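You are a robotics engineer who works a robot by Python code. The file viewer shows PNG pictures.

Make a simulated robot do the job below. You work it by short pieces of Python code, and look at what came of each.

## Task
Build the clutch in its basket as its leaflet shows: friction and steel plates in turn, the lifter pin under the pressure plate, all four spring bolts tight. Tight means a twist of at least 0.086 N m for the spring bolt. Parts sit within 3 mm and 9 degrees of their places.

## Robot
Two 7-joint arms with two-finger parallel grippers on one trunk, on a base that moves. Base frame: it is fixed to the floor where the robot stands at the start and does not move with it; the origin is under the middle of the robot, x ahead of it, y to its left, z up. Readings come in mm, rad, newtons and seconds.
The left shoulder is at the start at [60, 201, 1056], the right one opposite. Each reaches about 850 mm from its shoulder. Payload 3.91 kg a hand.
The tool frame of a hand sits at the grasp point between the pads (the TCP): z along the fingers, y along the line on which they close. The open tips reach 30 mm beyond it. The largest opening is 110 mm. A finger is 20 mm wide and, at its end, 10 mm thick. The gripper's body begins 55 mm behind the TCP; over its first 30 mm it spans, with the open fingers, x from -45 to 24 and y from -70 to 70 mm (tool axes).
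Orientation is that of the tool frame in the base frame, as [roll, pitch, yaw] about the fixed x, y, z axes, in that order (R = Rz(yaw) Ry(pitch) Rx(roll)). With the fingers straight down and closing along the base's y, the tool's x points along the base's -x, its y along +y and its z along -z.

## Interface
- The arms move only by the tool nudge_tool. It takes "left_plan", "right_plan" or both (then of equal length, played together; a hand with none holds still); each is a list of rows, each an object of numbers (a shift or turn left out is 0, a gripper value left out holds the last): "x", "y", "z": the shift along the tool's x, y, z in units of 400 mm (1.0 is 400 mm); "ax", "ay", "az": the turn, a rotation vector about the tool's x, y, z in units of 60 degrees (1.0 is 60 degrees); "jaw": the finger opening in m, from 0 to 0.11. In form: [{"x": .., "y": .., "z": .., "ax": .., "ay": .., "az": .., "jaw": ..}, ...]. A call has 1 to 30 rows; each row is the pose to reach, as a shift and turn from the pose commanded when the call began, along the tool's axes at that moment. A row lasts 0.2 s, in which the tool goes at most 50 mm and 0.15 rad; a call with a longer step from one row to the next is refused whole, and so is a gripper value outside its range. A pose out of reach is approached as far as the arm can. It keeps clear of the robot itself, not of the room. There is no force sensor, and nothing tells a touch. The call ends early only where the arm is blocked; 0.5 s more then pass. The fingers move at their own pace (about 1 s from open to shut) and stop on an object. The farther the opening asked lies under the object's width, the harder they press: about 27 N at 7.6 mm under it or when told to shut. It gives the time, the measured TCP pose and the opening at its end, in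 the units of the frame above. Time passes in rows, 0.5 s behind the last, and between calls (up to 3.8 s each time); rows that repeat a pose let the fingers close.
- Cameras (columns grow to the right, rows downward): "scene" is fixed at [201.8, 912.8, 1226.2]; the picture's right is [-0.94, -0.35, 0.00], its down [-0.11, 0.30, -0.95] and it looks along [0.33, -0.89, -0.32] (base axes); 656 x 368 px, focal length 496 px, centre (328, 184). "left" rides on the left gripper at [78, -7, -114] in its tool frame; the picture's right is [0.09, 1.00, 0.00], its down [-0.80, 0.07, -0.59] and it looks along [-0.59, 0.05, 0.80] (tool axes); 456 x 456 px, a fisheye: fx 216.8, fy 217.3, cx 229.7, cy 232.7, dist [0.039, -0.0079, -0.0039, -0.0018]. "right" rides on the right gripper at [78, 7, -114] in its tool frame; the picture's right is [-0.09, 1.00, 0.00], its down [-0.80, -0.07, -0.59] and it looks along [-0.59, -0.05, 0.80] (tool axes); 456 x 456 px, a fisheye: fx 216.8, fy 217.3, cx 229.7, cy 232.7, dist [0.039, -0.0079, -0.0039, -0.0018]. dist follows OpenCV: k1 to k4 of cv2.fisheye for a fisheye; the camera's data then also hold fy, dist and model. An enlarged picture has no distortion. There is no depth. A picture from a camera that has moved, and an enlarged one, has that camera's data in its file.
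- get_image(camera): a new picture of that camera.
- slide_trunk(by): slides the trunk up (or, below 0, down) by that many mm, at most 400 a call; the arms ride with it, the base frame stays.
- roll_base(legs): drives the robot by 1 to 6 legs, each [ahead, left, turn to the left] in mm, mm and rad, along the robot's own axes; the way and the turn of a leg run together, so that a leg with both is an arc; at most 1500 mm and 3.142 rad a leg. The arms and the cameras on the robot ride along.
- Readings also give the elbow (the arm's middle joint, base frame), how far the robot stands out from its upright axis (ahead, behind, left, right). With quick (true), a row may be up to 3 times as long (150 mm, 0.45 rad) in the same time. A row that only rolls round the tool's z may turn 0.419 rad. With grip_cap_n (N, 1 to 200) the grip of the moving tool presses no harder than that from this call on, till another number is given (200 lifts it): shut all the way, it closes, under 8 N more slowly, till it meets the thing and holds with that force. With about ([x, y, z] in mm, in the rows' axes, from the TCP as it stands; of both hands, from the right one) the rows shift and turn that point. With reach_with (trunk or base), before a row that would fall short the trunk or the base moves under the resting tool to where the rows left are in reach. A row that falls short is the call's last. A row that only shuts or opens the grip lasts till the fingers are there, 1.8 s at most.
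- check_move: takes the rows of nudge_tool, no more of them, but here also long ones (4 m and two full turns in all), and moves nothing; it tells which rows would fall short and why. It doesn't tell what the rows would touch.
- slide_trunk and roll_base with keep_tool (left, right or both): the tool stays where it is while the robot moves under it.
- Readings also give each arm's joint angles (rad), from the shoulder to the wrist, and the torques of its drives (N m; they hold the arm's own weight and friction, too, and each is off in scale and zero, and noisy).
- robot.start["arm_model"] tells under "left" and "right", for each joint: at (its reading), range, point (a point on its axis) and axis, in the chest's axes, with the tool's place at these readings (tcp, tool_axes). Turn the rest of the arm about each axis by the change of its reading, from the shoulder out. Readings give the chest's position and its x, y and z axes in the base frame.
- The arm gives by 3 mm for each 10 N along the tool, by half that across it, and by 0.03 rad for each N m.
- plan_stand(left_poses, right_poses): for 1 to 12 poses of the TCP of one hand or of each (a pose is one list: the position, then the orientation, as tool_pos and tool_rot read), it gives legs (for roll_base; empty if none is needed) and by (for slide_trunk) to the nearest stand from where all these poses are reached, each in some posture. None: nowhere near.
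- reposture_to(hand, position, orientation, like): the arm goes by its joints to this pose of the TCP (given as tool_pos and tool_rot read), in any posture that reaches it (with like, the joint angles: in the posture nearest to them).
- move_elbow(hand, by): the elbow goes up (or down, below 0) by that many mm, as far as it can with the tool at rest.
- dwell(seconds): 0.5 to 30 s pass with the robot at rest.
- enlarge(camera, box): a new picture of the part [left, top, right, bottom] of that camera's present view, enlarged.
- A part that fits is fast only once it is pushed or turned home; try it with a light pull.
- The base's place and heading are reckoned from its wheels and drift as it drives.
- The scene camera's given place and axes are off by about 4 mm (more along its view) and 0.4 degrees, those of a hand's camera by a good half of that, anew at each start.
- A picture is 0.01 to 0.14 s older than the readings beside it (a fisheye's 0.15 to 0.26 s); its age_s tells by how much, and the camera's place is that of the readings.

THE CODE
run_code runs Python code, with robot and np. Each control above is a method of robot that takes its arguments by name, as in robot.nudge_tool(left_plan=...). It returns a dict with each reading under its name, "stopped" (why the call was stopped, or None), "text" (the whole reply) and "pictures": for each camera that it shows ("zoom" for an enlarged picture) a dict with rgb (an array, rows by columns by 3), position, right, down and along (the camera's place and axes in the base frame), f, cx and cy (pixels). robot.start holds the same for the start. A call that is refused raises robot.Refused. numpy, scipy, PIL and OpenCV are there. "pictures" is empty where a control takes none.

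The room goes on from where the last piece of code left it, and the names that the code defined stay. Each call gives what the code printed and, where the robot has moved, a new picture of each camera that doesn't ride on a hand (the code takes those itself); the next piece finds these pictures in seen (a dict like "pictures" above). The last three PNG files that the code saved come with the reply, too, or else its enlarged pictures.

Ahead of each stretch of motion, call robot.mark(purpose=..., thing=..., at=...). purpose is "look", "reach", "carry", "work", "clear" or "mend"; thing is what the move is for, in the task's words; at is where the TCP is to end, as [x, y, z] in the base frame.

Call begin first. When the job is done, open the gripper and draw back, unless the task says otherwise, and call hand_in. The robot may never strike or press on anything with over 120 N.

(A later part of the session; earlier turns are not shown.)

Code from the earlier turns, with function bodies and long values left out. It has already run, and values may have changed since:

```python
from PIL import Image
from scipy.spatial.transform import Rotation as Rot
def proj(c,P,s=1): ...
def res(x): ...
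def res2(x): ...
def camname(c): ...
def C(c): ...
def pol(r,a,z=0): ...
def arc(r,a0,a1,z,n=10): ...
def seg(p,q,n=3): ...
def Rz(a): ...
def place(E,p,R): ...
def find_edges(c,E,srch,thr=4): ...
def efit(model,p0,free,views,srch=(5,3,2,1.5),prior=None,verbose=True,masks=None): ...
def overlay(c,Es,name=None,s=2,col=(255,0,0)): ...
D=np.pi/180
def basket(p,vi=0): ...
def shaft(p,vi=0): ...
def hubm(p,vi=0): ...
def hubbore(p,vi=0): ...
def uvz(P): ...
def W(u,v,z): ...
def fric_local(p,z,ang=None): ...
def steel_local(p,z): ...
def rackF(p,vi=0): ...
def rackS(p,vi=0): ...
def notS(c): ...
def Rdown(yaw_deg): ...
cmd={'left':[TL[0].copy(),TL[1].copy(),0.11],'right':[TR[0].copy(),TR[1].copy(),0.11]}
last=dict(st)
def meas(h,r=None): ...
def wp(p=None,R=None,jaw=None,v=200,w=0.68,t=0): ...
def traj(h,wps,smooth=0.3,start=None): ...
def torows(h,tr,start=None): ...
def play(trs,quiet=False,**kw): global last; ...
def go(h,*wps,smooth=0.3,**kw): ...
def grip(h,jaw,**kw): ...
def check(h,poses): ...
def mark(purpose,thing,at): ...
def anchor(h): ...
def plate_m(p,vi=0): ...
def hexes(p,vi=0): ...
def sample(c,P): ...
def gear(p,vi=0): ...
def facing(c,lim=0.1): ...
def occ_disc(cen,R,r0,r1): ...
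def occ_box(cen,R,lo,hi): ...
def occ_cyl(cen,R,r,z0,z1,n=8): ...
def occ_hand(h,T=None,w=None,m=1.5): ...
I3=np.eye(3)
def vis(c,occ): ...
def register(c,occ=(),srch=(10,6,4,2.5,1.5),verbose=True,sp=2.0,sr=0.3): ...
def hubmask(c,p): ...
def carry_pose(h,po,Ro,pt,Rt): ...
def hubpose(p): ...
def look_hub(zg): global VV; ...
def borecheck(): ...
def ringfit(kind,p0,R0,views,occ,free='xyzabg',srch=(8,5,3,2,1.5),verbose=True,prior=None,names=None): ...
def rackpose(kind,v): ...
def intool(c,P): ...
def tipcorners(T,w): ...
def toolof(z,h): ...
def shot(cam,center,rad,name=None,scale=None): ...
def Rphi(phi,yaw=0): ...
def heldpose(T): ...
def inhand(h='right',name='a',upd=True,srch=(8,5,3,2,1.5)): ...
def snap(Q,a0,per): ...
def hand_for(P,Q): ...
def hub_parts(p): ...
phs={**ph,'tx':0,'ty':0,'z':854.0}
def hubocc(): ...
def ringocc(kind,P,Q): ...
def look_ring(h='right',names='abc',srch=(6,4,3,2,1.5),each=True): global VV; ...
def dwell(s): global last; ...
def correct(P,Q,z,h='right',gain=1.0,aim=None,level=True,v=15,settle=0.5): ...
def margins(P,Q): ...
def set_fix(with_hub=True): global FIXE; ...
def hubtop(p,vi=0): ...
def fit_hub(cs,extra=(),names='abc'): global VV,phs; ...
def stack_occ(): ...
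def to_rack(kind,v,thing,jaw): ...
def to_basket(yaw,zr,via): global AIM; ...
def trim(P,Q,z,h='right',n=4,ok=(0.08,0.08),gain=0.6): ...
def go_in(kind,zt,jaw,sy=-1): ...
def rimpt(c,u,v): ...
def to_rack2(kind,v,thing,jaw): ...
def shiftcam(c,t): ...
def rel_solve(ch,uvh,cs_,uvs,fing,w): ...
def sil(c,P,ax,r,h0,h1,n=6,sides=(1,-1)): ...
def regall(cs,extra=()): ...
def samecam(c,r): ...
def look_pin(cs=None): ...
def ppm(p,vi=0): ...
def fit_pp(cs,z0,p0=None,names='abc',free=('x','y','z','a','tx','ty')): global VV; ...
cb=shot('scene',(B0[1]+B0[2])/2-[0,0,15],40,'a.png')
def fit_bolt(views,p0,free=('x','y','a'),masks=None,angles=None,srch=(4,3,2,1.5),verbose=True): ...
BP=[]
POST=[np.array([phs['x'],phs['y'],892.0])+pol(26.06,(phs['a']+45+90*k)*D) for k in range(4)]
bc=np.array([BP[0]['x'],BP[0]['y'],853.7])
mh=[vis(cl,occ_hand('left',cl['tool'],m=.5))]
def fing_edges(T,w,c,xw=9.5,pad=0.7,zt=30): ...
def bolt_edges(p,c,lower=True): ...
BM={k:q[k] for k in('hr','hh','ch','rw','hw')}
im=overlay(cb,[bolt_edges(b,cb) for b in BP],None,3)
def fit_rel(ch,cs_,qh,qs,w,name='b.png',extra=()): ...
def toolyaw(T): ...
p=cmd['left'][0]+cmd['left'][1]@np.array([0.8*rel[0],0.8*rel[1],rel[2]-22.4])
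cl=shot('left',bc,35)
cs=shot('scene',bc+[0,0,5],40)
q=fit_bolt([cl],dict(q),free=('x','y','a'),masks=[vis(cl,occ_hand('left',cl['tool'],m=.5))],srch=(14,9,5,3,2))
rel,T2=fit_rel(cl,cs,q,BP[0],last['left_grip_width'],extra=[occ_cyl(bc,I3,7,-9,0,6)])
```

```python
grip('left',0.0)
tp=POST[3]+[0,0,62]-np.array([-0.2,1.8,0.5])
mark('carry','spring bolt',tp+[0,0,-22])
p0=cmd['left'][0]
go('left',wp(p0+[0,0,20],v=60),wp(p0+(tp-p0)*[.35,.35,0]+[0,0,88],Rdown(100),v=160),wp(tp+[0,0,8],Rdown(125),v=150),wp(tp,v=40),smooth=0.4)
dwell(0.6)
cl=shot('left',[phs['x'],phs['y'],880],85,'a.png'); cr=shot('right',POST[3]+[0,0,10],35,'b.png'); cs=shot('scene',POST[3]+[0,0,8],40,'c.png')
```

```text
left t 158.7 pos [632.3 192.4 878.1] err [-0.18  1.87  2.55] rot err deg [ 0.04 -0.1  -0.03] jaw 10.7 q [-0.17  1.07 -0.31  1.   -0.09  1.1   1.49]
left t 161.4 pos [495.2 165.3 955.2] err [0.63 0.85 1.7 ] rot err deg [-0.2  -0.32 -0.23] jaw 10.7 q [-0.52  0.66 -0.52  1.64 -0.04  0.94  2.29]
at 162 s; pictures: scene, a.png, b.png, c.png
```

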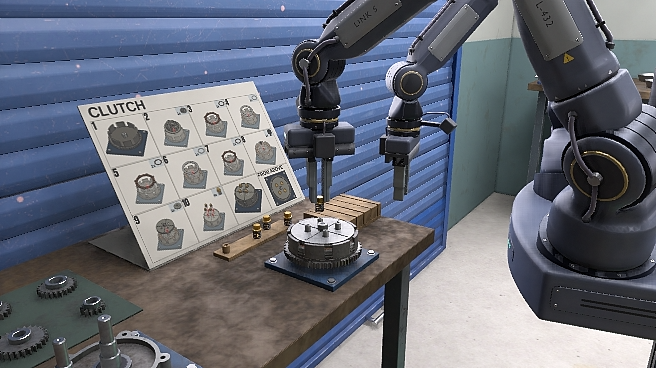

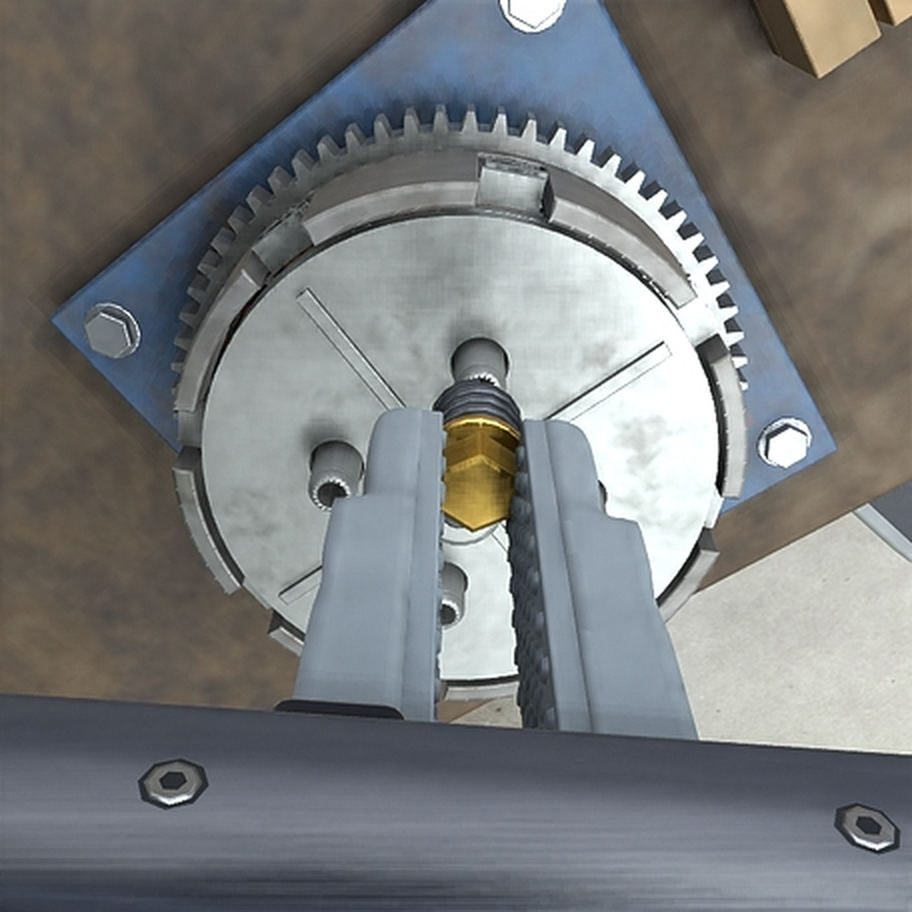

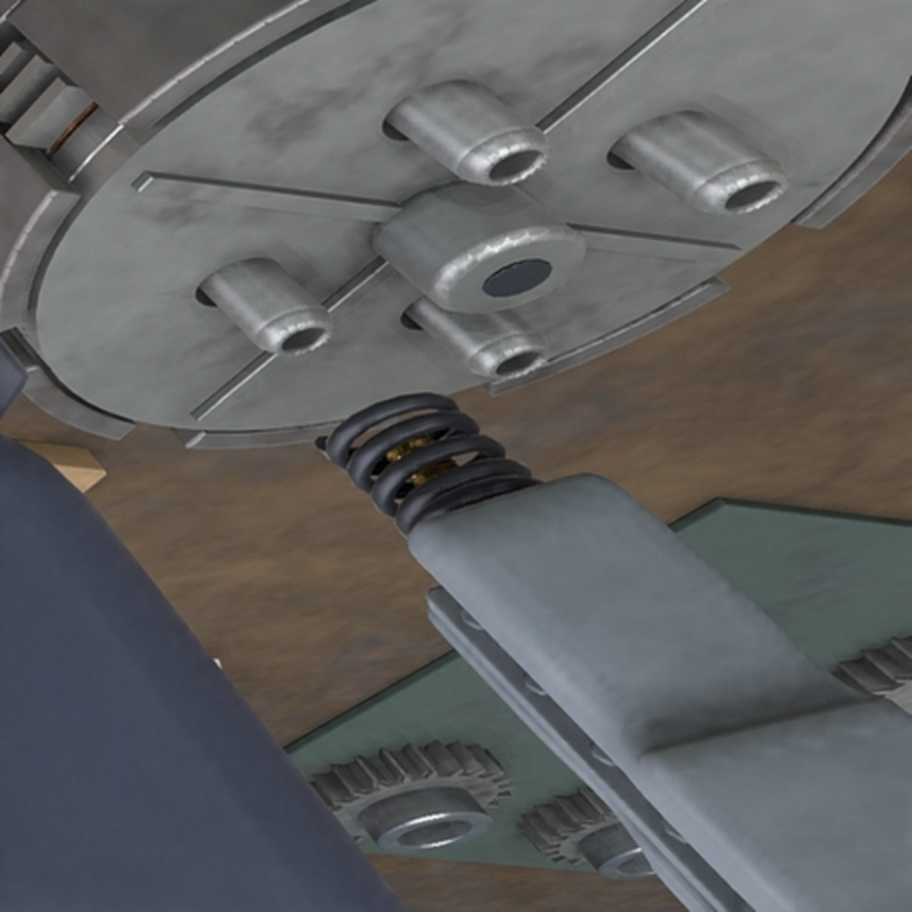

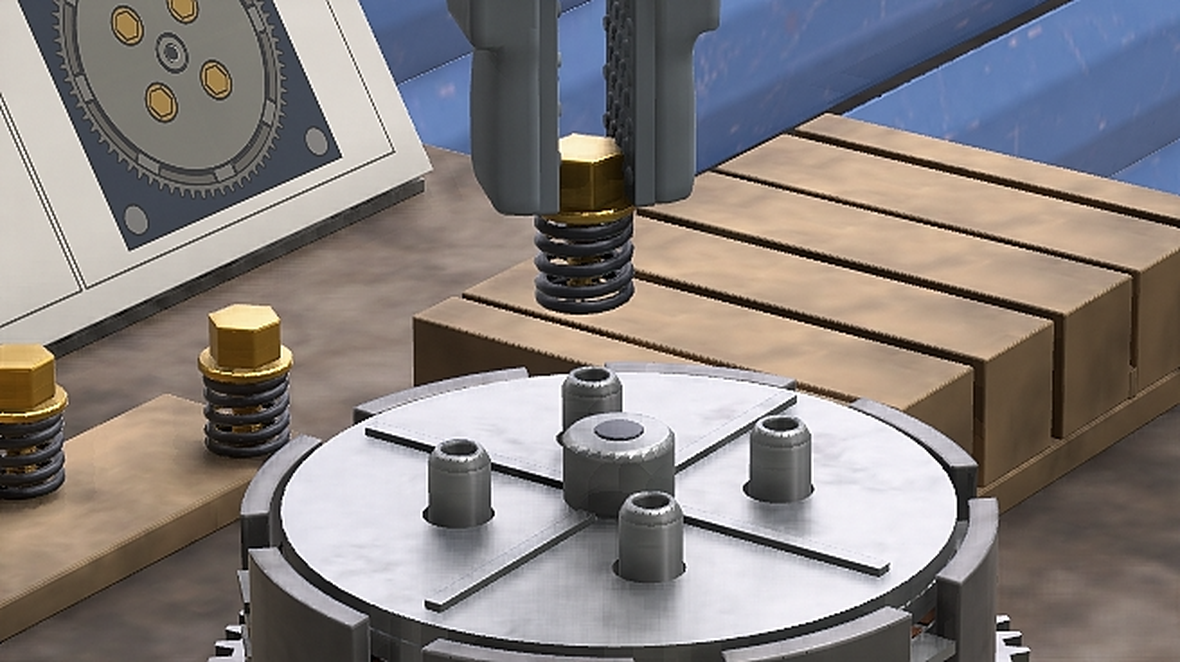

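```python
def posts_edges(p,c,ks=range(4)):
    E=[]
    for k in ks:
        P=np.array([p['x'],p['y'],p['z']])+pol(26.06,(p['a']+45+90*k)*D)
        E.append(arc(p['rph'],0,2*np.pi,0,16)+P); E.append(sil(c,P,np.array([0,0,1.]),p['r'],-10,-2.5,6))
    return np.concatenate(E)
def post_xy(p,k): return np.array([p['x'],p['y'],p['z']])+pol(26.06,(p['a']+45+90*k)*D)
BOLTS={}
def topocc(skip=None):
    o=[occ_cyl(np.array([phs['x'],phs['y'],880]),I3,9,0,12.4,7),occ_cyl(np.array([phs['x'],phs['y'],880]),I3,54,-9,-.3,4)]
    for k,b in BOLTS.items():
        if k!=skip: o+=[occ_cyl(b,I3,9,-28,-9,10),occ_cyl(b,I3,7,-9,0,5)]
    return o
def three(P,rad=35):
    wl=shot('left',[phs['x'],phs['y'],875],85); wr=shot('right',[phs['x'],phs['y'],875],85)
    zl=shot('left',P,rad); zr=shot('right',P,rad); s=shot('scene',P,40)
    ex=topocc()+[occ_cyl(np.array(P),I3,10,-20,20,12)]
    rl,rr=regall([wl,wr],ex)
    return [samecam(zl,rl),samecam(zr,rr),s]
def handocc(V,m=.5): return occ_hand('left',V[0]['tool'],m=m)+occ_hand('right',V[1]['tool'],m=m)
def fit_posts(V,extra=(),ks=range(4),free=('x','y','a')):
    oc=handocc(V)+topocc()+list(extra)
    ms=[vis(c,oc) for c in V]
    return efit(lambda p,vi:posts_edges(p,V[vi],ks),PS,list(free),V,srch=(5,3,2,1.5),masks=ms),ms
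def spring_edges(q,c,r=8.0,z0=-27,z1=-12):
    Rb=Rot.from_rotvec([q.get('tx',0)*D,q.get('ty',0)*D,0]).as_matrix()
    return sil(c,np.array([q['x'],q['y'],q['z']]),Rb[:,2],r,z0,z1,12)
PS=dict(x=phs['x'],y=phs['y'],z=892.0,a=phs['a'],rph=2.94,r=5.0)
V=three(POST[3]+[0,0,18])
T=V[0]['tool']; bt=T[0]+T[1]@rel; print('tool',T[0],'true-cmd',T[0]-cmd['left'][0],'bolt top guess',bt)
PS,ms=fit_posts(V,[occ_cyl(bt,I3,9,-28,0,12)],free=('x','y','z','a','r','rph'))
fo=handocc(V,m=-.2)
qb=fit_bolt([V[0],V[2]],dict(BM,x=bt[0],y=bt[1],z=bt[2],a=toolyaw(T)),free=('x','y','z','a'),masks=[vis(V[0],fo),vis(V[2],fo)],srch=(5,3,2))
for c,n,m in zip(V,'abc',ms):
    E=posts_edges(PS,c); Eb=bolt_edges(qb,c)
    overlay(c,[E[m(0,E[:,0])],Eb[vis(c,fo)(0,Eb[:,0])],spring_edges(qb,c)],n+'.png',1.8 if c['cam']=='scene' else 2)
bt=np.array([qb['x'],qb['y'],qb['z']]); print('in tool',intool(V[0],bt),'bolt - post',bt-post_xy(PS,3), 'tool z axis',T[1][:,2]*100)
```

```text
tool [496.37 166.31 954.45] true-cmd [1.8  1.86 0.95] bolt top guess [496.55 166.56 932.3 ]
{'x': 480.75, 'y': 188.26, 'z': 891.46, 'a': -13.59, 'r': 4.98, 'rph': 2.84} n 191 med 0.24
Traceback (most recent call last):
  File "code96", line 33, in <module>
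    qb=fit_bolt([V[0],V[2]],dict(BM,x=bt[0],y=bt[1],z=bt[2],a=toolyaw(T)),free=('x','y','z','a'),masks=[vis(V[0],fo),vis(V[2],fo)],srch=(5,3,2))
  File "code88", line 19, in fit_bolt
    q=efit(lambda p,vi:bolt_edges(p,views[vi]),q,list(free),views,srch=srch,masks=masks,verbose=False)
  File "code11", line 42, in efit
    s=least_squares(r,[p[k] for k in free],loss='cauchy',f_scale=max(.4,sr/4),x_scale='jac',max_nfev=30)
  File "code11", line 39, in r
    o.append((((proj(c,model(pp,vi)[:,0])-q)*n).sum(1))[ok])
                ~~~~~~~~~~~~~~~~~~~~~~~~~^~
ValueError: operands could not be broadcast together with shapes (60,2) (78,2)
at 162 s; pictures: 690_zoom.png, 692_zoom.png, 694_zoom.png
```

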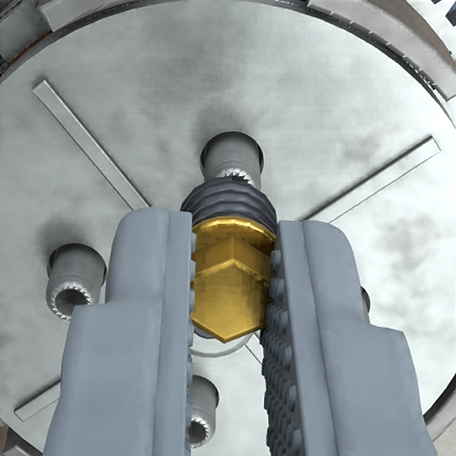

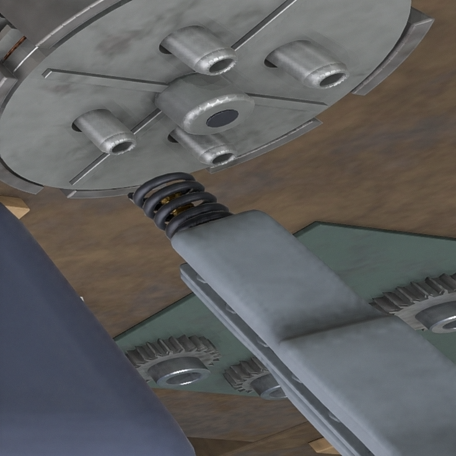

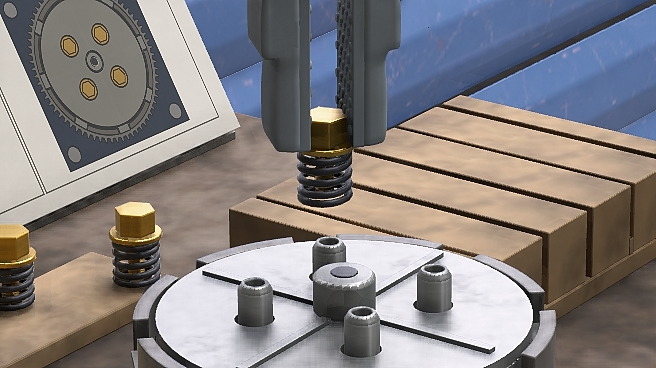

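```python
def bolt_edges(p,c):
    cen=np.array([p['x'],p['y'],p['z']]); Rb=Rot.from_rotvec([p.get('tx',0)*D,p.get('ty',0)*D,0]).as_matrix(); E=[]
    f=p.get('vis') or (p['x'],p['y'],p['z'],p['a'])
    a0=f[3]; ch=p.get('ch',0.5); hr=p['hr']; hi=hr-ch/0.866
    v=c['position']-np.array(f[:3]); az=np.arctan2(v[1],v[0]); el=np.arctan2(v[2],np.hypot(v[0],v[1]))
    near=c['f']/np.linalg.norm(v)>4.5 and c['cam']!='scene'
    for j in range(6):
        a=(p['a']+60*j)*D; av=(a0+60*j)*D; cf=np.cos(av+30*D-az)
        f0=cf>0.15; chv=cf*np.cos(el)+np.sin(el)>0.05
        if near and f0: E.append(seg(pol(hi,a),pol(hi,a+60*D),6)[1:5]); E.append(seg(pol(hr,a,-ch),pol(hr,a+60*D,-ch),6)[1:5])
        elif f0: E.append(seg(pol((hi+hr)/2,a,-ch/2),pol((hi+hr)/2,a+60*D,-ch/2),6)[1:5])
        elif chv: E.append(seg(pol(hr,a,-ch),pol(hr,a+60*D,-ch),6)[1:5])
        else: E.append(seg(pol(hi,a),pol(hi,a+60*D),6)[1:5])
        if cf>0 or np.cos(av-30*D-az)>0: E.append(seg(pol(hr,a,-1.5),pol(hr,a,-p['hh']+1.5),5))
        if f0: E.append(seg(pol(hr,a,-p['hh']),pol(hr,a+60*D,-p['hh']),6)[1:5])
    E.append(arc(p['rw'],az-1.9,az-1.2,-p['hh']-0.8,4)); E.append(arc(p['rw'],az+1.2,az+1.9,-p['hh']-0.8,4))
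    if near: E.append(arc(p['rw'],az-1.1,az+1.1,-p['hh']-p.get('hw',1.2),10))
    return place(np.concatenate(E),cen,Rb)
def fit_bolt(views,p0,free=('x','y','a'),masks=None,angles=None,srch=(4,3,2,1.5),verbose=True):
    best=None
    for a in (angles if angles is not None else [p0['a']]):
        q=dict(p0,a=a)
        for sr in (srch,(2,1.5)):
            q['vis']=(q['x'],q['y'],q['z'],q['a'])
            q=efit(lambda p,vi:bolt_edges(p,views[vi]),q,list(free),views,srch=sr,masks=masks,verbose=False)
        q.pop('vis'); sc=0
        for vi,c in enumerate(views):
            E=bolt_edges(q,c); e,n,ok=find_edges(c,E,1.5); d=abs(((proj(c,E[:,0])-e)*n).sum(1))
            if masks and masks[vi] is not None: m=masks[vi](0,E[:,0]); d=d[m]; ok=ok[m]
            if len(d): sc+=np.mean(ok*np.exp(-(d/.6)**2))/len(views)
        if best is None or sc>best[0]: best=(sc,q)
    q=best[1]
    if verbose: print({k:round(float(q[k]),2) for k in free},'score',round(best[0],2))
    return q
def crop(c,Es,P,rad,s=4):
    im=overlay(c,Es,None,s); u,v=proj(c,P,s)[0]; r=rad*s*c['f']/((np.array(P)-c['position'])@c['along'])
    return Image.fromarray(im).crop((int(u-r),int(v-r),int(u+r),int(v+r))).resize((600,600),Image.LANCZOS)
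def sheet(ims,name='a.png'):
    o=Image.new('RGB',(600*len(ims),600))
    for i,m in enumerate(ims): o.paste(m,(600*i,0))
    o.save(name)
bt=T[0]+T[1]@rel
qb=fit_bolt([V[0],V[2]],dict(BM,x=bt[0],y=bt[1],z=bt[2],a=toolyaw(T)),free=('x','y','z','a'),masks=[vis(V[0],fo),vis(V[2],fo)],srch=(5,3,2))
bt=np.array([qb['x'],qb['y'],qb['z']]); print('in tool',intool(V[0],bt),'bolt - post',bt-post_xy(PS,3), 'tool z axis',T[1][:,2]*100)
ims=[]
for c,m in zip(V,ms):
    E=posts_edges(PS,c); Eb=bolt_edges(qb,c)
    ims.append(crop(c,[E[m(0,E[:,0])],Eb[vis(c,fo)(0,Eb[:,0])],spring_edges(qb,c)],bt-[0,0,22],30))
sheet(ims)
```

```text
{'x': 495.96, 'y': 166.73, 'z': 931.54, 'a': 125.04} score 0.63
in tool [-0.72  0.06 22.9 ] bolt - post [ 1.63  0.71 40.08] tool z axis [   0.21   -0.63 -100.  ]
at 162 s; pictures: a.png
```

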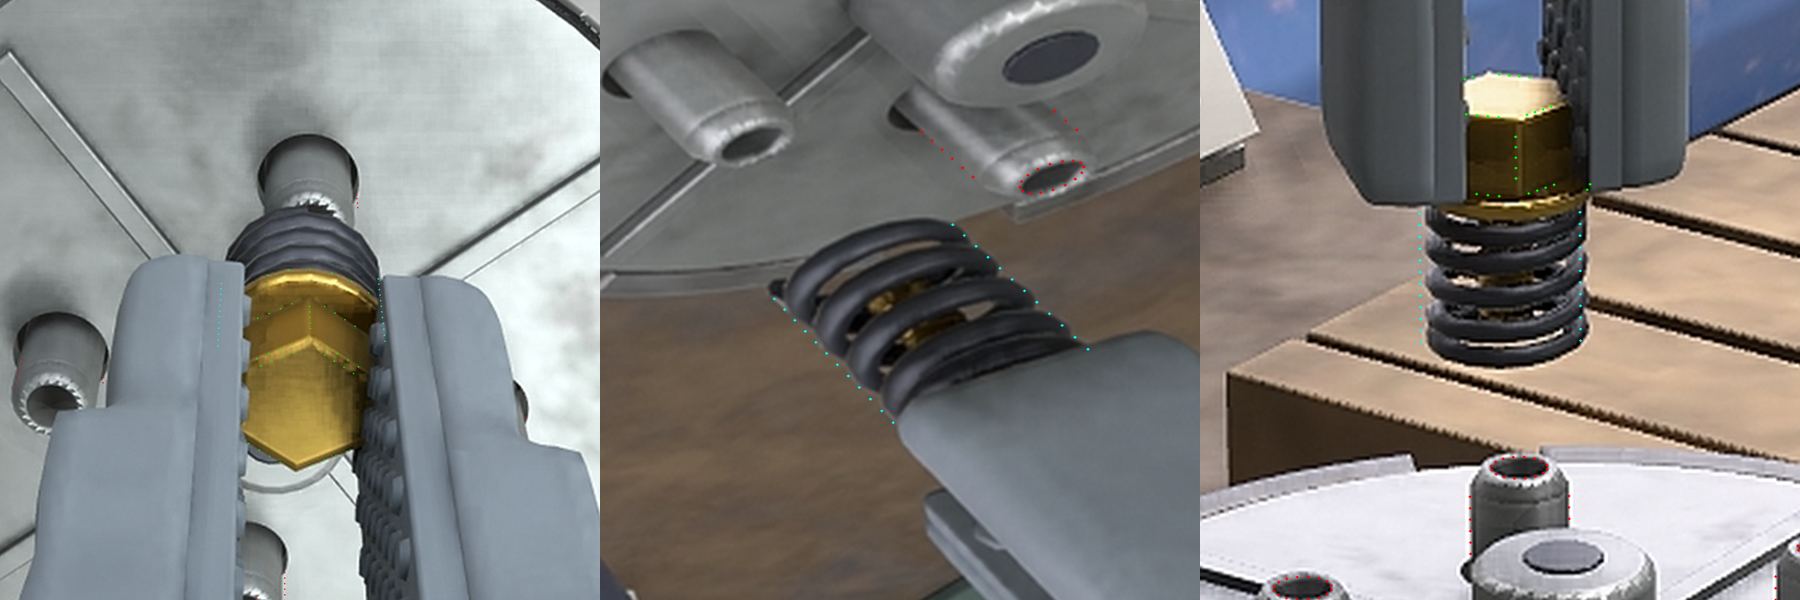

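```python
p=cmd['left'][0]+[-1.05,-0.5,-10.5]
mark('carry','spring bolt',p+[0,0,-12])
go('left',wp(p,v=40))
dwell(0.5)
def look_bolt(k,relg,name='a.png',P=None,posts=True):
    global V,PS,qb,T
    V=three(post_xy(PS,k)+[0,0,15] if P is None else P)
    T=V[0]['tool']; bt=T[0]+T[1]@relg
    fo=handocc(V,m=-.2)+topocc(k)
    if posts: PS,ms=fit_posts(V,[occ_cyl(bt,I3,9,-28,0,12)])
    qb=fit_bolt([V[0],V[2]],dict(BM,x=bt[0],y=bt[1],z=bt[2],a=toolyaw(T)),free=('x','y','z','a'),masks=[vis(V[0],fo),vis(V[2],fo)],srch=(5,3,2))
    bt=np.array([qb['x'],qb['y'],qb['z']]); print('true-cmd',T[0]-cmd['left'][0],'in tool',intool(V[0],bt),'bolt - post',bt-post_xy(PS,k),'tool z axis',T[1][:,2]*100,'yaw',toolyaw(T))
    ims=[]
    for c in V:
        E=posts_edges(PS,c); Eb=bolt_edges(qb,c); m=vis(c,fo+[occ_cyl(bt,I3,8,-28,0,12)])
        ims.append(crop(c,[E[m(0,E[:,0])],Eb[vis(c,fo)(0,Eb[:,0])],spring_edges(qb,c)],bt-[0,0,20],26))
    sheet(ims,name); return bt
rel=np.array([-0.5,0,22.6])
bt=look_bolt(3,rel)
```

```text
left t 162.8 pos [493.  168.2 943.3] err [-0.52  4.25  0.3 ] rot err deg [-0.2  -0.32 -0.29] jaw 10.7 q [-0.51  0.67 -0.52  1.65 -0.04  0.91  2.29]
{'x': 480.74, 'y': 188.22, 'a': -13.59} n 169 med 0.29
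{'x': 494.52, 'y': 166.94, 'z': 920.15, 'a': 124.48} score 0.6
true-cmd [1.37 2.57 0.07] in tool [-0.7   0.02 22.91] bolt - post [ 0.19  0.96 28.69] tool z axis [   0.21   -0.65 -100.  ] yaw 124.93593954032264
at 163 s; pictures: scene, a.png
```

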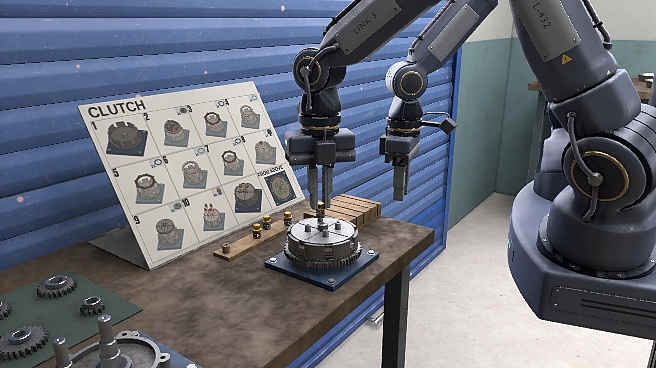

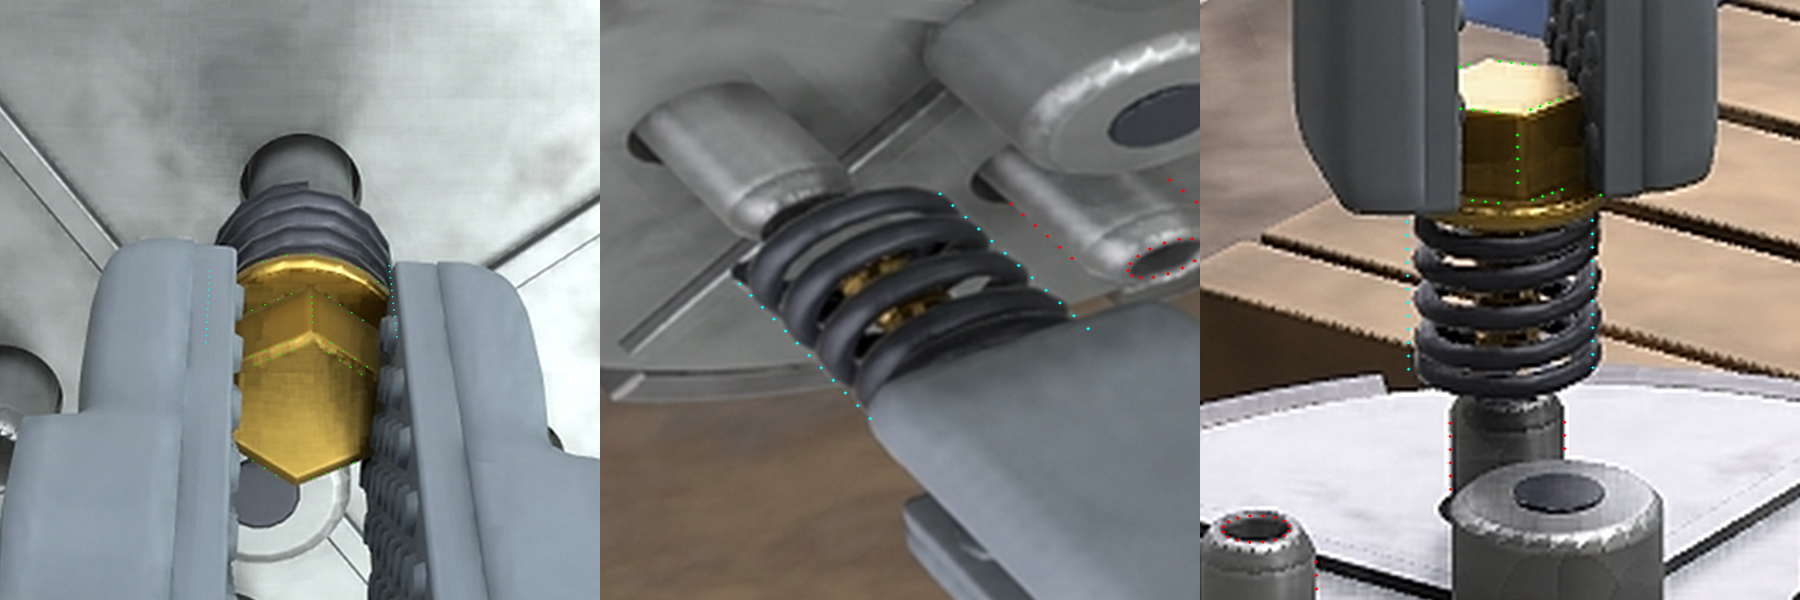

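```python
p=cmd['left'][0]+[0.1,-0.35,-8.0]
mark('carry','spring bolt',p)
go('left',wp(p,v=15))
dwell(0.5)
bt=look_bolt(3,np.array([-0.7,0,22.9]))
print(last['left_joint torques'])
```

```text
left t 164.6 pos [494.1 166.1 935.3] err [0.48 2.5  0.3 ] rot err deg [-0.26 -0.22 -0.29] jaw 10.7 q [-0.5   0.69 -0.51  1.66 -0.04  0.89  2.28]
{'x': 480.76, 'y': 188.43, 'a': -13.52} n 153 med 0.23
{'x': 494.88, 'y': 167.12, 'z': 912.01, 'a': 124.26} score 0.63
true-cmd [ 1.62  3.2  -0.02] in tool [-0.71  0.08 22.96] bolt - post [ 0.52  0.91 20.55] tool z axis [  0.49  -0.97 -99.99] yaw 124.85324581684534
[-6.62, -8.61, 0.42, -4.68, -0.23, -0.18, -0.1]
at 165 s; pictures: scene, a.png
```

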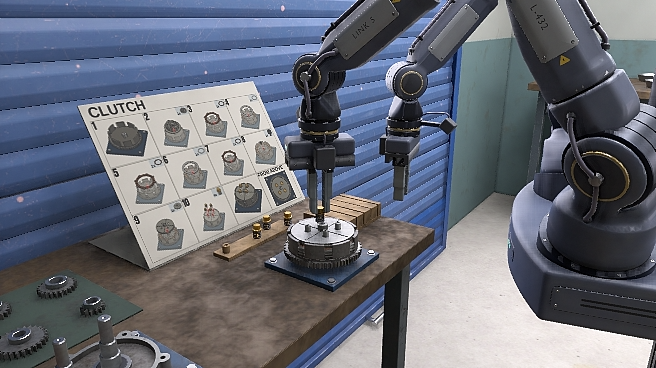

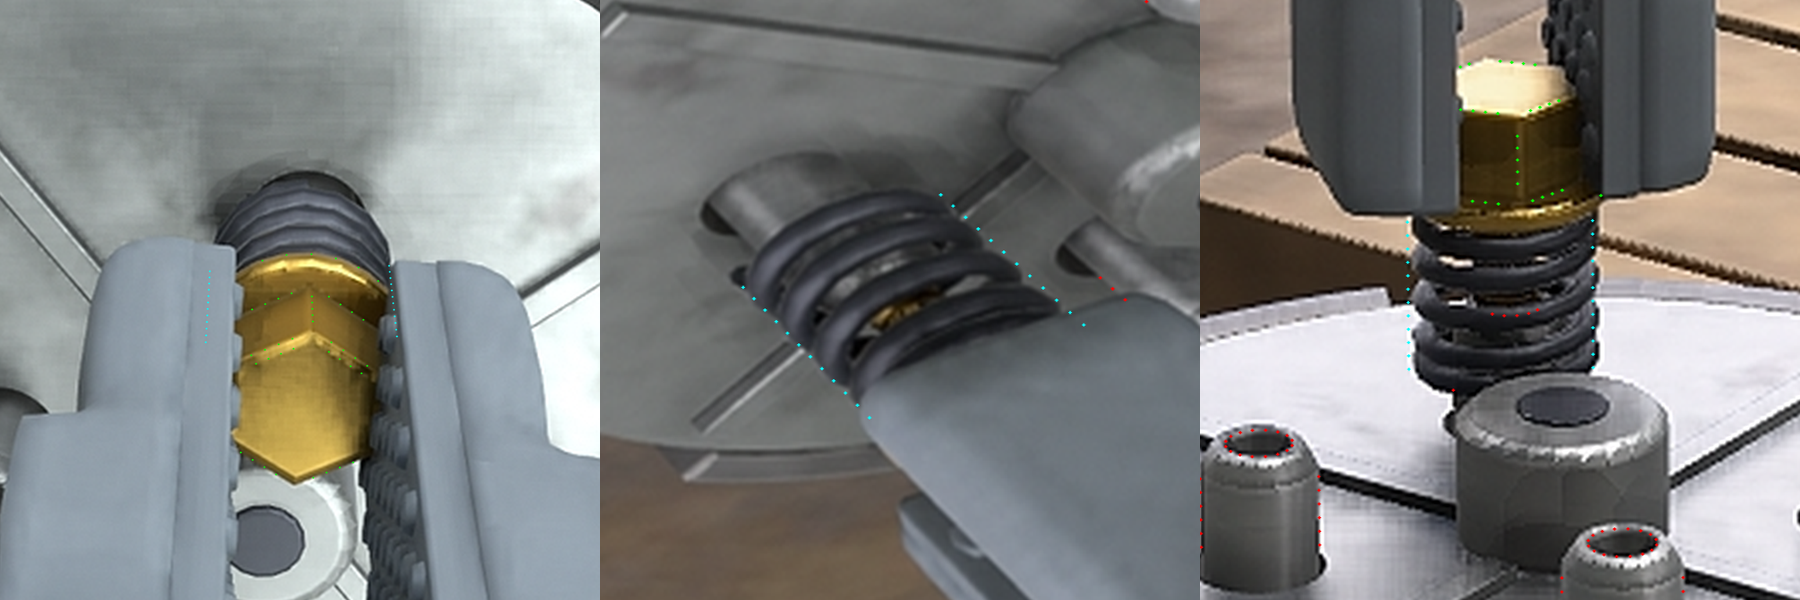

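```python
p=cmd['left'][0]+[-0.1,-0.3,-4.0]
mark('carry','spring bolt',p)
go('left',wp(p,v=12))
dwell(0.5)
bt=look_bolt(3,np.array([-0.7,0,22.9]))
print(last['left_joint torques'])
```

```text
left t 166.1 pos [494.4 167.7 933.2] err [0.88 4.4  2.2 ] rot err deg [-0.16 -0.37 -0.29] jaw 10.7 q [-0.5   0.69 -0.52  1.66 -0.03  0.88  2.28]
{'x': 481.03, 'y': 188.58, 'a': -13.28} n 156 med 0.26
{'x': 495.07, 'y': 166.77, 'z': 910.77, 'a': 124.6} score 0.61
true-cmd [1.76 3.04 2.78] in tool [-0.69 -0.02 23.  ] bolt - post [ 0.33  0.36 19.31] tool z axis [   0.71   -0.65 -100.  ] yaw 124.890532200482
[-6.09, -6.63, 1.18, -2.87, 0.16, 0.07, -0.12]
at 167 s; pictures: scene, a.png
```

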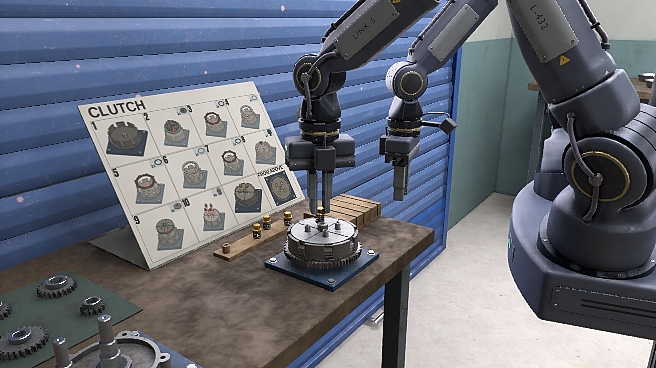

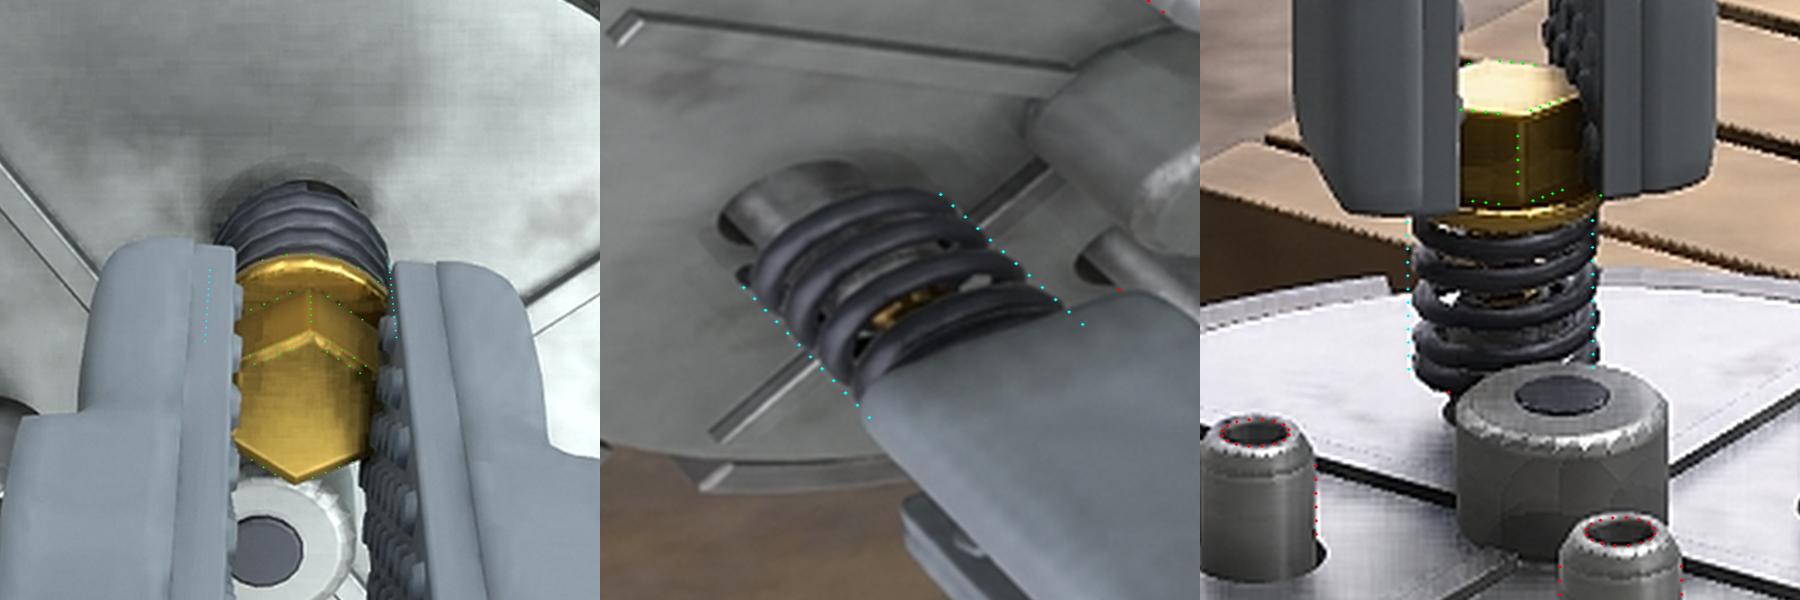

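```python
def roll_rows(deg,step=0.41,ease=True):
    tot=abs(deg)*D; n=int(np.ceil(tot/step+(1.0 if ease else 0)-1e-9)); w=np.ones(n)
    if ease and n>2: w[0]=w[-1]=.5
    return np.sign(deg)*np.cumsum(w)/w.sum()*tot
def roll(h,deg,step=0.41,jaw=None,**kw):
    """clockwise from above for deg>0 (about the tool's z)"""
    global last
    j=cmd[h][2] if jaw is None else jaw
    rows=[dict(az=float(a/(np.pi/3)),jaw=float(j)) for a in roll_rows(deg,step)]
    r=robot.nudge_tool(**{h+'_plan':rows},**kw); last=r
    cmd[h]=[cmd[h][0],cmd[h][1]@Rz(deg*D),j]; p,R=meas(h)
    print('t',r['time_s'],'err',p-cmd[h][0],'rot err',Rot.from_matrix(R@cmd[h][1].T).as_rotvec()/D,'jaw',r[h+'_grip_width'],'q',np.array(r[h+'_joint angles']),'tq',r[h+'_joint torques'])
    if r['stopped']: print('STOPPED',r['text']); raise RuntimeError('stopped')
    return r
mark('work','spring bolt',cmd['left'][0])
roll('left',150,step=0.3)
dwell(0.5)
bt=look_bolt(3,np.array([-0.7,0,22.9]),posts=False)
print(last['left_joint torques'])
```

```text
t 169.0 err [-0.72  3.5   2.  ] rot err [-0.03 -0.55 -0.01] jaw 10.7 q [-0.07  0.64  0.11  1.66 -0.51  0.96  0.04] tq [-7.0, -7.76, 4.09, -3.19, 0.42, -0.17, -0.16]
{'x': 494.37, 'y': 166.4, 'z': 911.23, 'a': -24.33} score 0.63
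true-cmd [0.31 3.13 2.47] in tool [-0.4   0.03 22.25] bolt - post [-0.37 -0.01 19.77] tool z axis [   0.68    0.49 -100.  ] yaw -24.785044373225134
[-7.46, -7.65, 3.88, -3.15, 0.43, -0.23, -0.12]
at 169 s; pictures: scene, a.png
```

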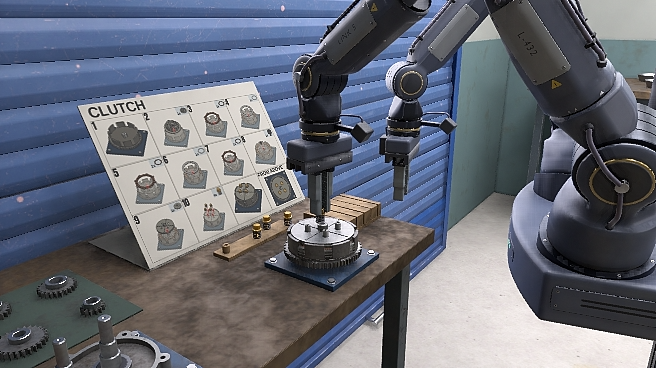

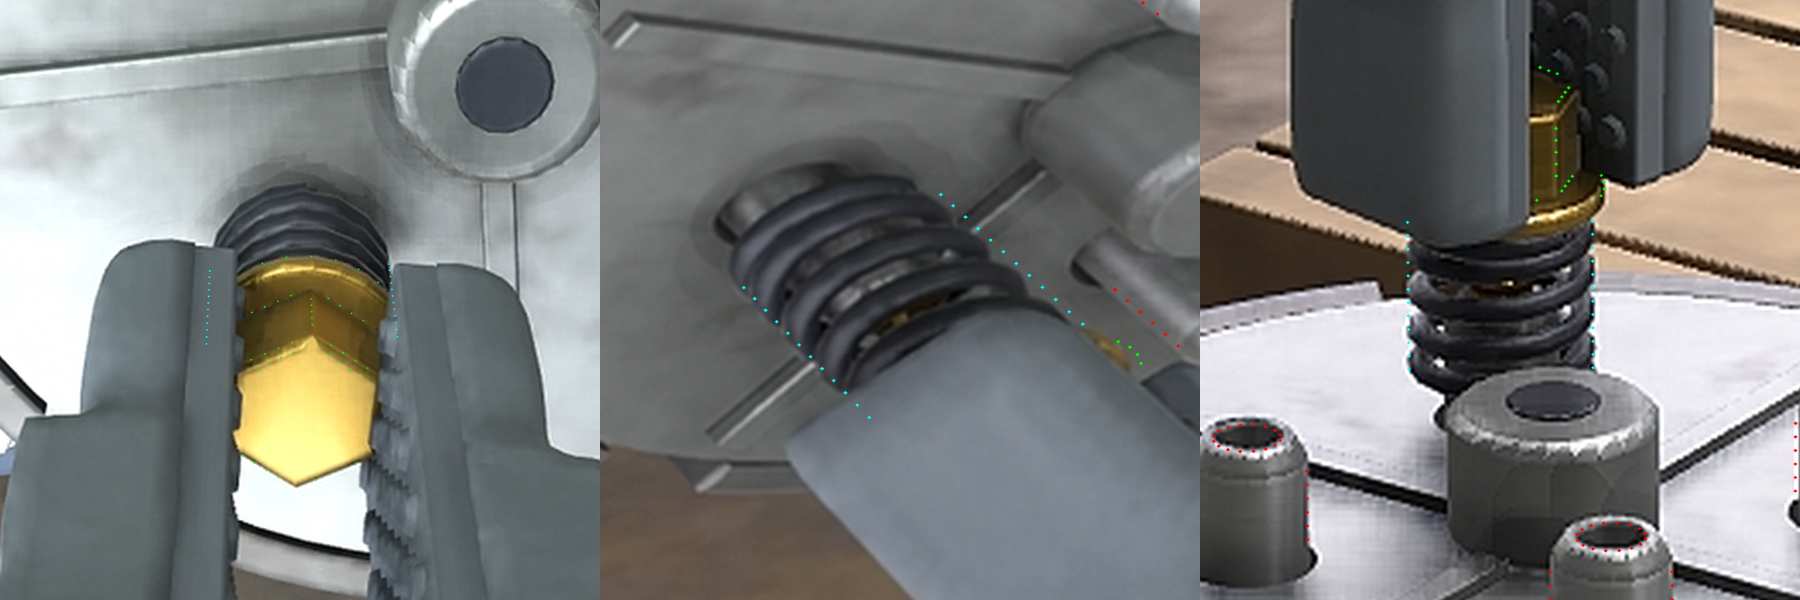

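```python
roll('left',150,step=0.41)
dwell(0.5)
V=three(post_xy(PS,3)+[0,0,15]); T=V[0]['tool']; print('true-cmd',T[0]-cmd['left'][0],toolyaw(T),last['left_joint torques'])
bt=T[0]+T[1]@np.array([-0.7,0,22.95]); print(bt)
q_=dict(BM,x=bt[0],y=bt[1],z=bt[2],a=toolyaw(T))
sheet([crop(c,[bolt_edges(q_,c),spring_edges(q_,c),fing_edges(T,10.7,c)],bt-[0,0,20],26) for c in V])
```

```text
t 171.4 err [-0.82  3.2   1.6 ] rot err [ 0.01 -0.57 -0.36] jaw 10.7 q [ 0.3   0.73  0.64  1.67 -0.86  1.13 -2.34] tq [-6.37, -8.28, 4.97, -2.41, 0.33, 0.15, -0.14]
true-cmd [0.82 2.75 1.54] -175.30459839869604 [-7.06, -8.4, 4.65, -2.45, 0.26, 0.17, -0.14]
[493.99 165.98 909.59]
at 172 s; pictures: scene, a.png
```

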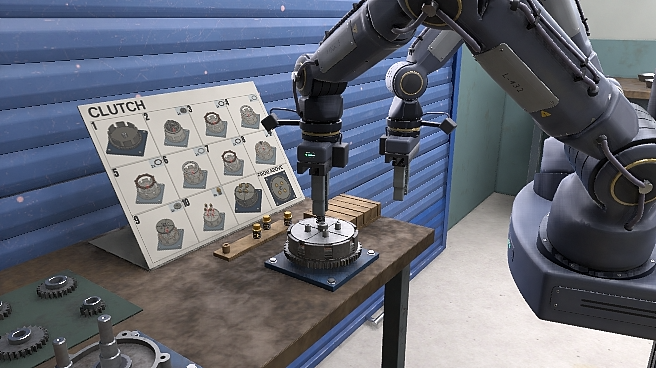

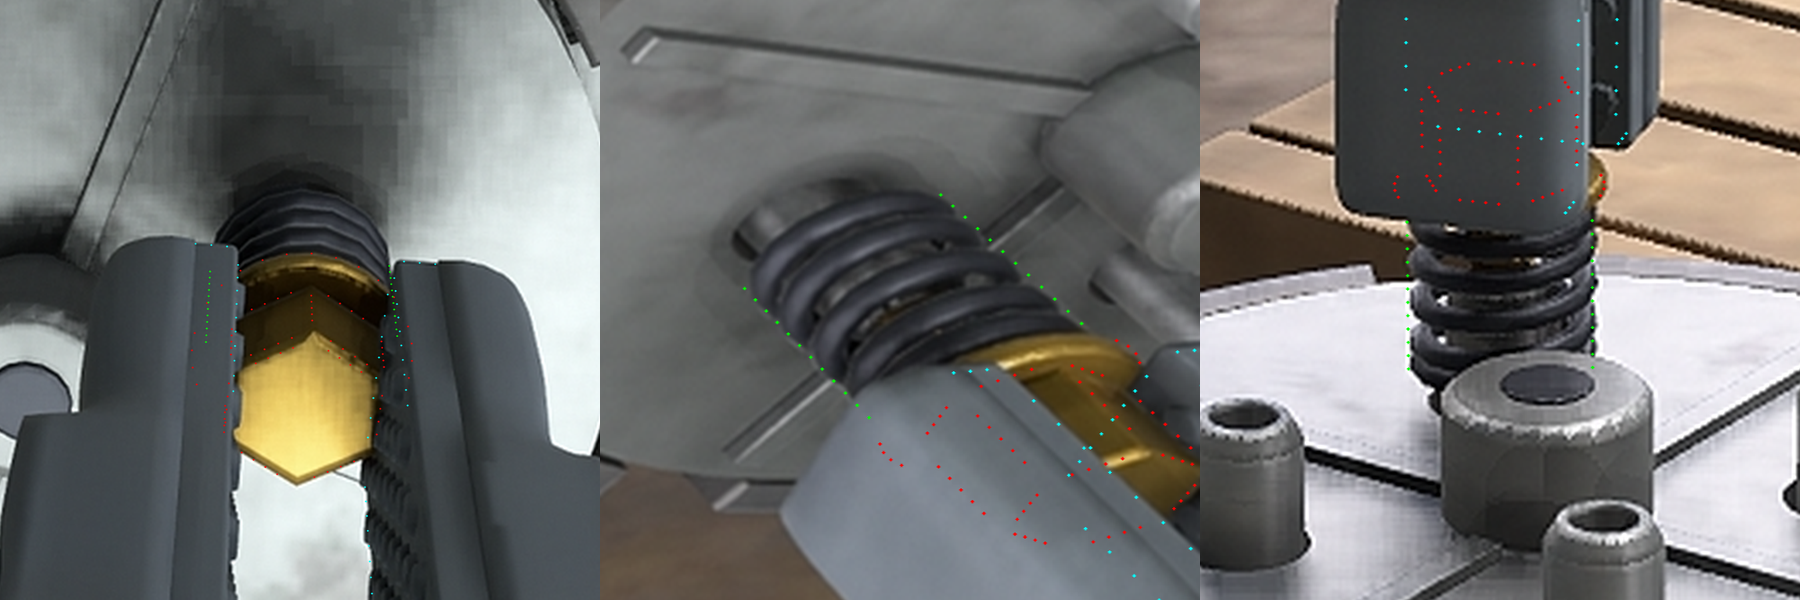

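```python
def send(h,rows,**kw):
    """rows: (shift in base frame, clockwise roll in deg, jaw), all from the pose at the call's start"""
    global last
    p0,R0,_=cmd[h]; o=[]
    for d,a,j in rows:
        t=R0.T@np.array(d,float)/400; o.append(dict(x=float(t[0]),y=float(t[1]),z=float(t[2]),az=float(a/60),jaw=float(j)))
    r=getattr(robot,kw.pop('fn','nudge_tool'))(**{h+'_plan':o},**kw)
    if h+'_tool_pos' not in r or r.get('time_s') is None: print(r['text']); return r
    last=r; d,a,j=rows[-1]; cmd[h]=[p0+d,R0@Rz(a*D),j]; p,R=meas(h)
    print('t',r['time_s'],'err',p-cmd[h][0],'rot err',Rot.from_matrix(R@cmd[h][1].T).as_rotvec()/D,'jaw',r[h+'_grip_width'],'q',np.array(r[h+'_joint angles']),'tq',r[h+'_joint torques'])
    if r['stopped']: print('STOPPED',r['text']); raise RuntimeError('stopped')
    return r
Z=np.zeros(3)
def back_rows(a0,deg,dz,jaw=0.022):
    d=np.array(dz,float)
    return [(Z,a0,jaw),(d,a0-8,jaw)]+[(d,a0-8-a/D,jaw) for a in roll_rows(deg-8,0.415,ease=False)]
rows=[(Z,15,0),(Z,30,0),(Z,30,0)]+back_rows(30,360,[0,0,0.9])
print(len(rows))
p0,R0,_=cmd['left']
print(robot.check_move(left_plan=[dict(az=float(a/60),jaw=float(j)) for d,a,j in rows])['text'])
mark('work','spring bolt',cmd['left'][0])
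send('left',rows)
dwell(0.5)
def look_head(k,zg,ag,name='a.png',angles=None):
    global V,qb,T
    V=three(post_xy(PS,k)+[0,0,15]); T=V[0]['tool']; P=post_xy(PS,k)
    fo=handocc(V,m=.3)+topocc(k)
    qb=fit_bolt(V,dict(BM,x=P[0],y=P[1],z=zg,a=ag),free=('x','y','z','a'),masks=[vis(c,fo) for c in V],srch=(5,3,2),angles=angles)
    bt=np.array([qb['x'],qb['y'],qb['z']]); print('true-cmd',T[0]-cmd['left'][0],'in tool',intool(V[0],bt),'bolt - post',bt-P,'yaw',toolyaw(T),'hex - yaw',(qb['a']-toolyaw(T)+30)%60-30)
    ims=[]
    for c in V:
        Eb=bolt_edges(qb,c); ims.append(crop(c,[Eb[vis(c,fo)(0,Eb[:,0])],spring_edges(qb,c)],P+[0,0,3],26))
    sheet(ims,name); return bt
bt=look_head(3,909.5,155)
```

```text
20
every row is in reach
t 176.6 err [-1.32  1.6   1.2 ] rot err [-0.23 -0.27 -0.04] jaw 21.9 q [-0.59  0.73 -0.64  1.66  0.08  0.88  2.72] tq [-6.7, -8.3, 0.41, -4.27, -0.17, 0.16, -0.09]
{'x': 494.18, 'y': 166.52, 'z': 909.19, 'a': 154.41} score 0.35
true-cmd [0.56 2.08 0.56] in tool [-0.6  -1.14 23.26] bolt - post [-0.56  0.11 17.73] yaw 154.86321860550837 hex - yaw -0.4484918672388005
at 177 s; pictures: scene, a.png
```

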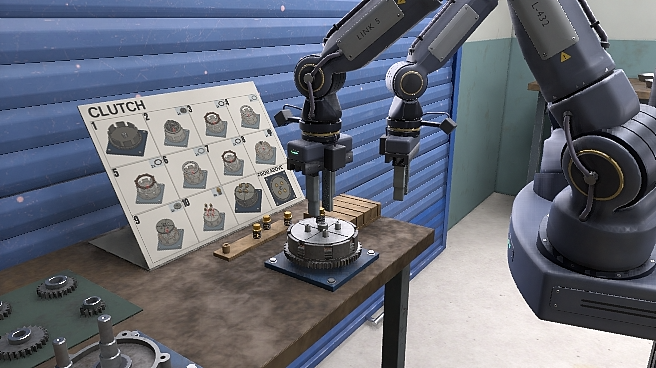

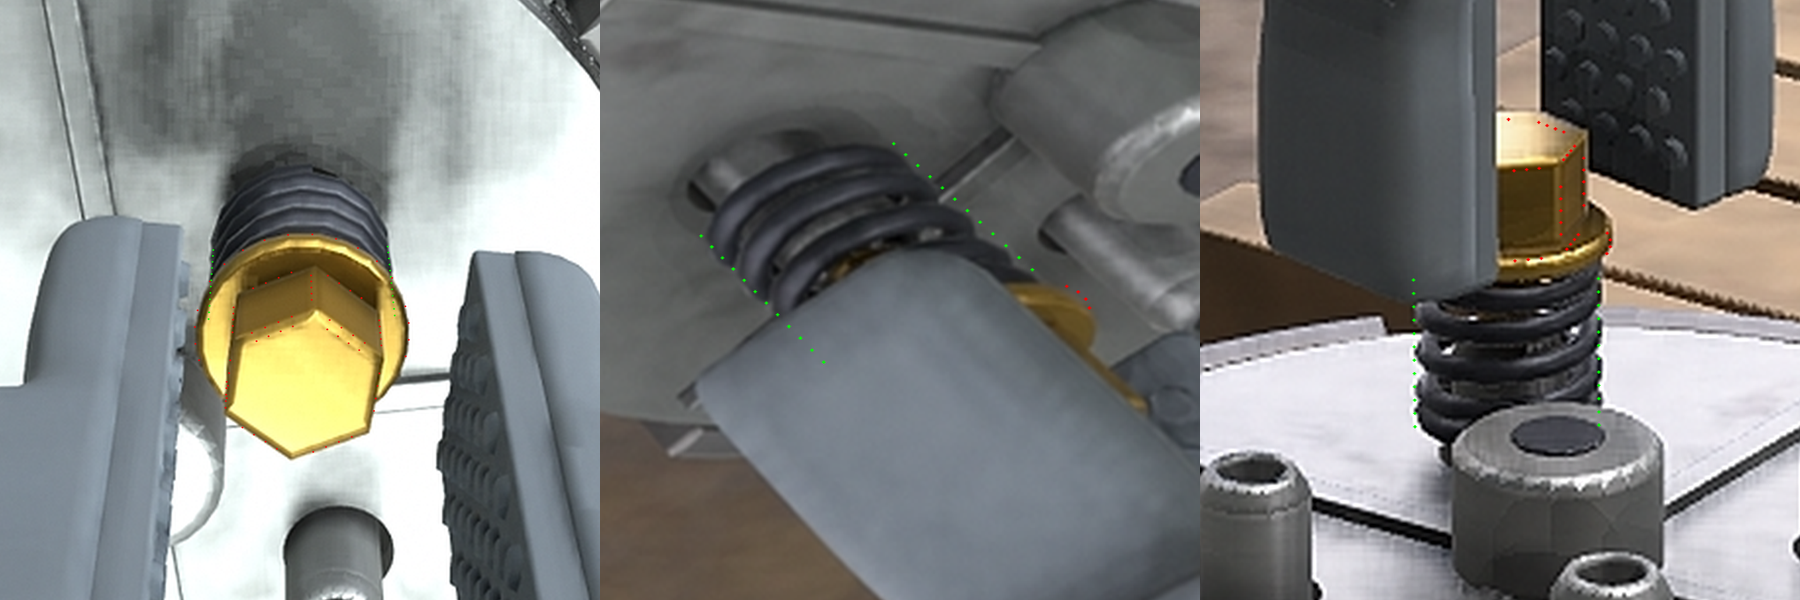

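```python
import glob,os
fs=sorted(glob.glob('*_zoom.png'),key=lambda f:int(f.split('_')[0]))[-30:]
print([(f,Image.open(f).size) for f in fs if Image.open(f).size[0]==656])
sc=[f for f in fs if Image.open(f).size[0]==656]
ims=[]
u,v=proj(V[2],post_xy(PS,3)+[0,0,5])[0]
for f in sc[-5:]:
    ims.append(Image.open(f).convert('RGB').crop((int(u-36),int(v-60),int(u+36),int(v+60))).resize((360,600),Image.LANCZOS))
o=Image.new('RGB',(1800,600))
for i,m in enumerate(ims): o.paste(m,(360*i,0))
o=np.array(o); o[::50,::4]=(255,0,0); Image.fromarray(o).save('a.png')
print(V[2]['f']/np.linalg.norm(post_xy(PS,3)-V[2]['position'])*5)
```

```text
[]
16.845387830857923
at 177 s; pictures: a.png
```

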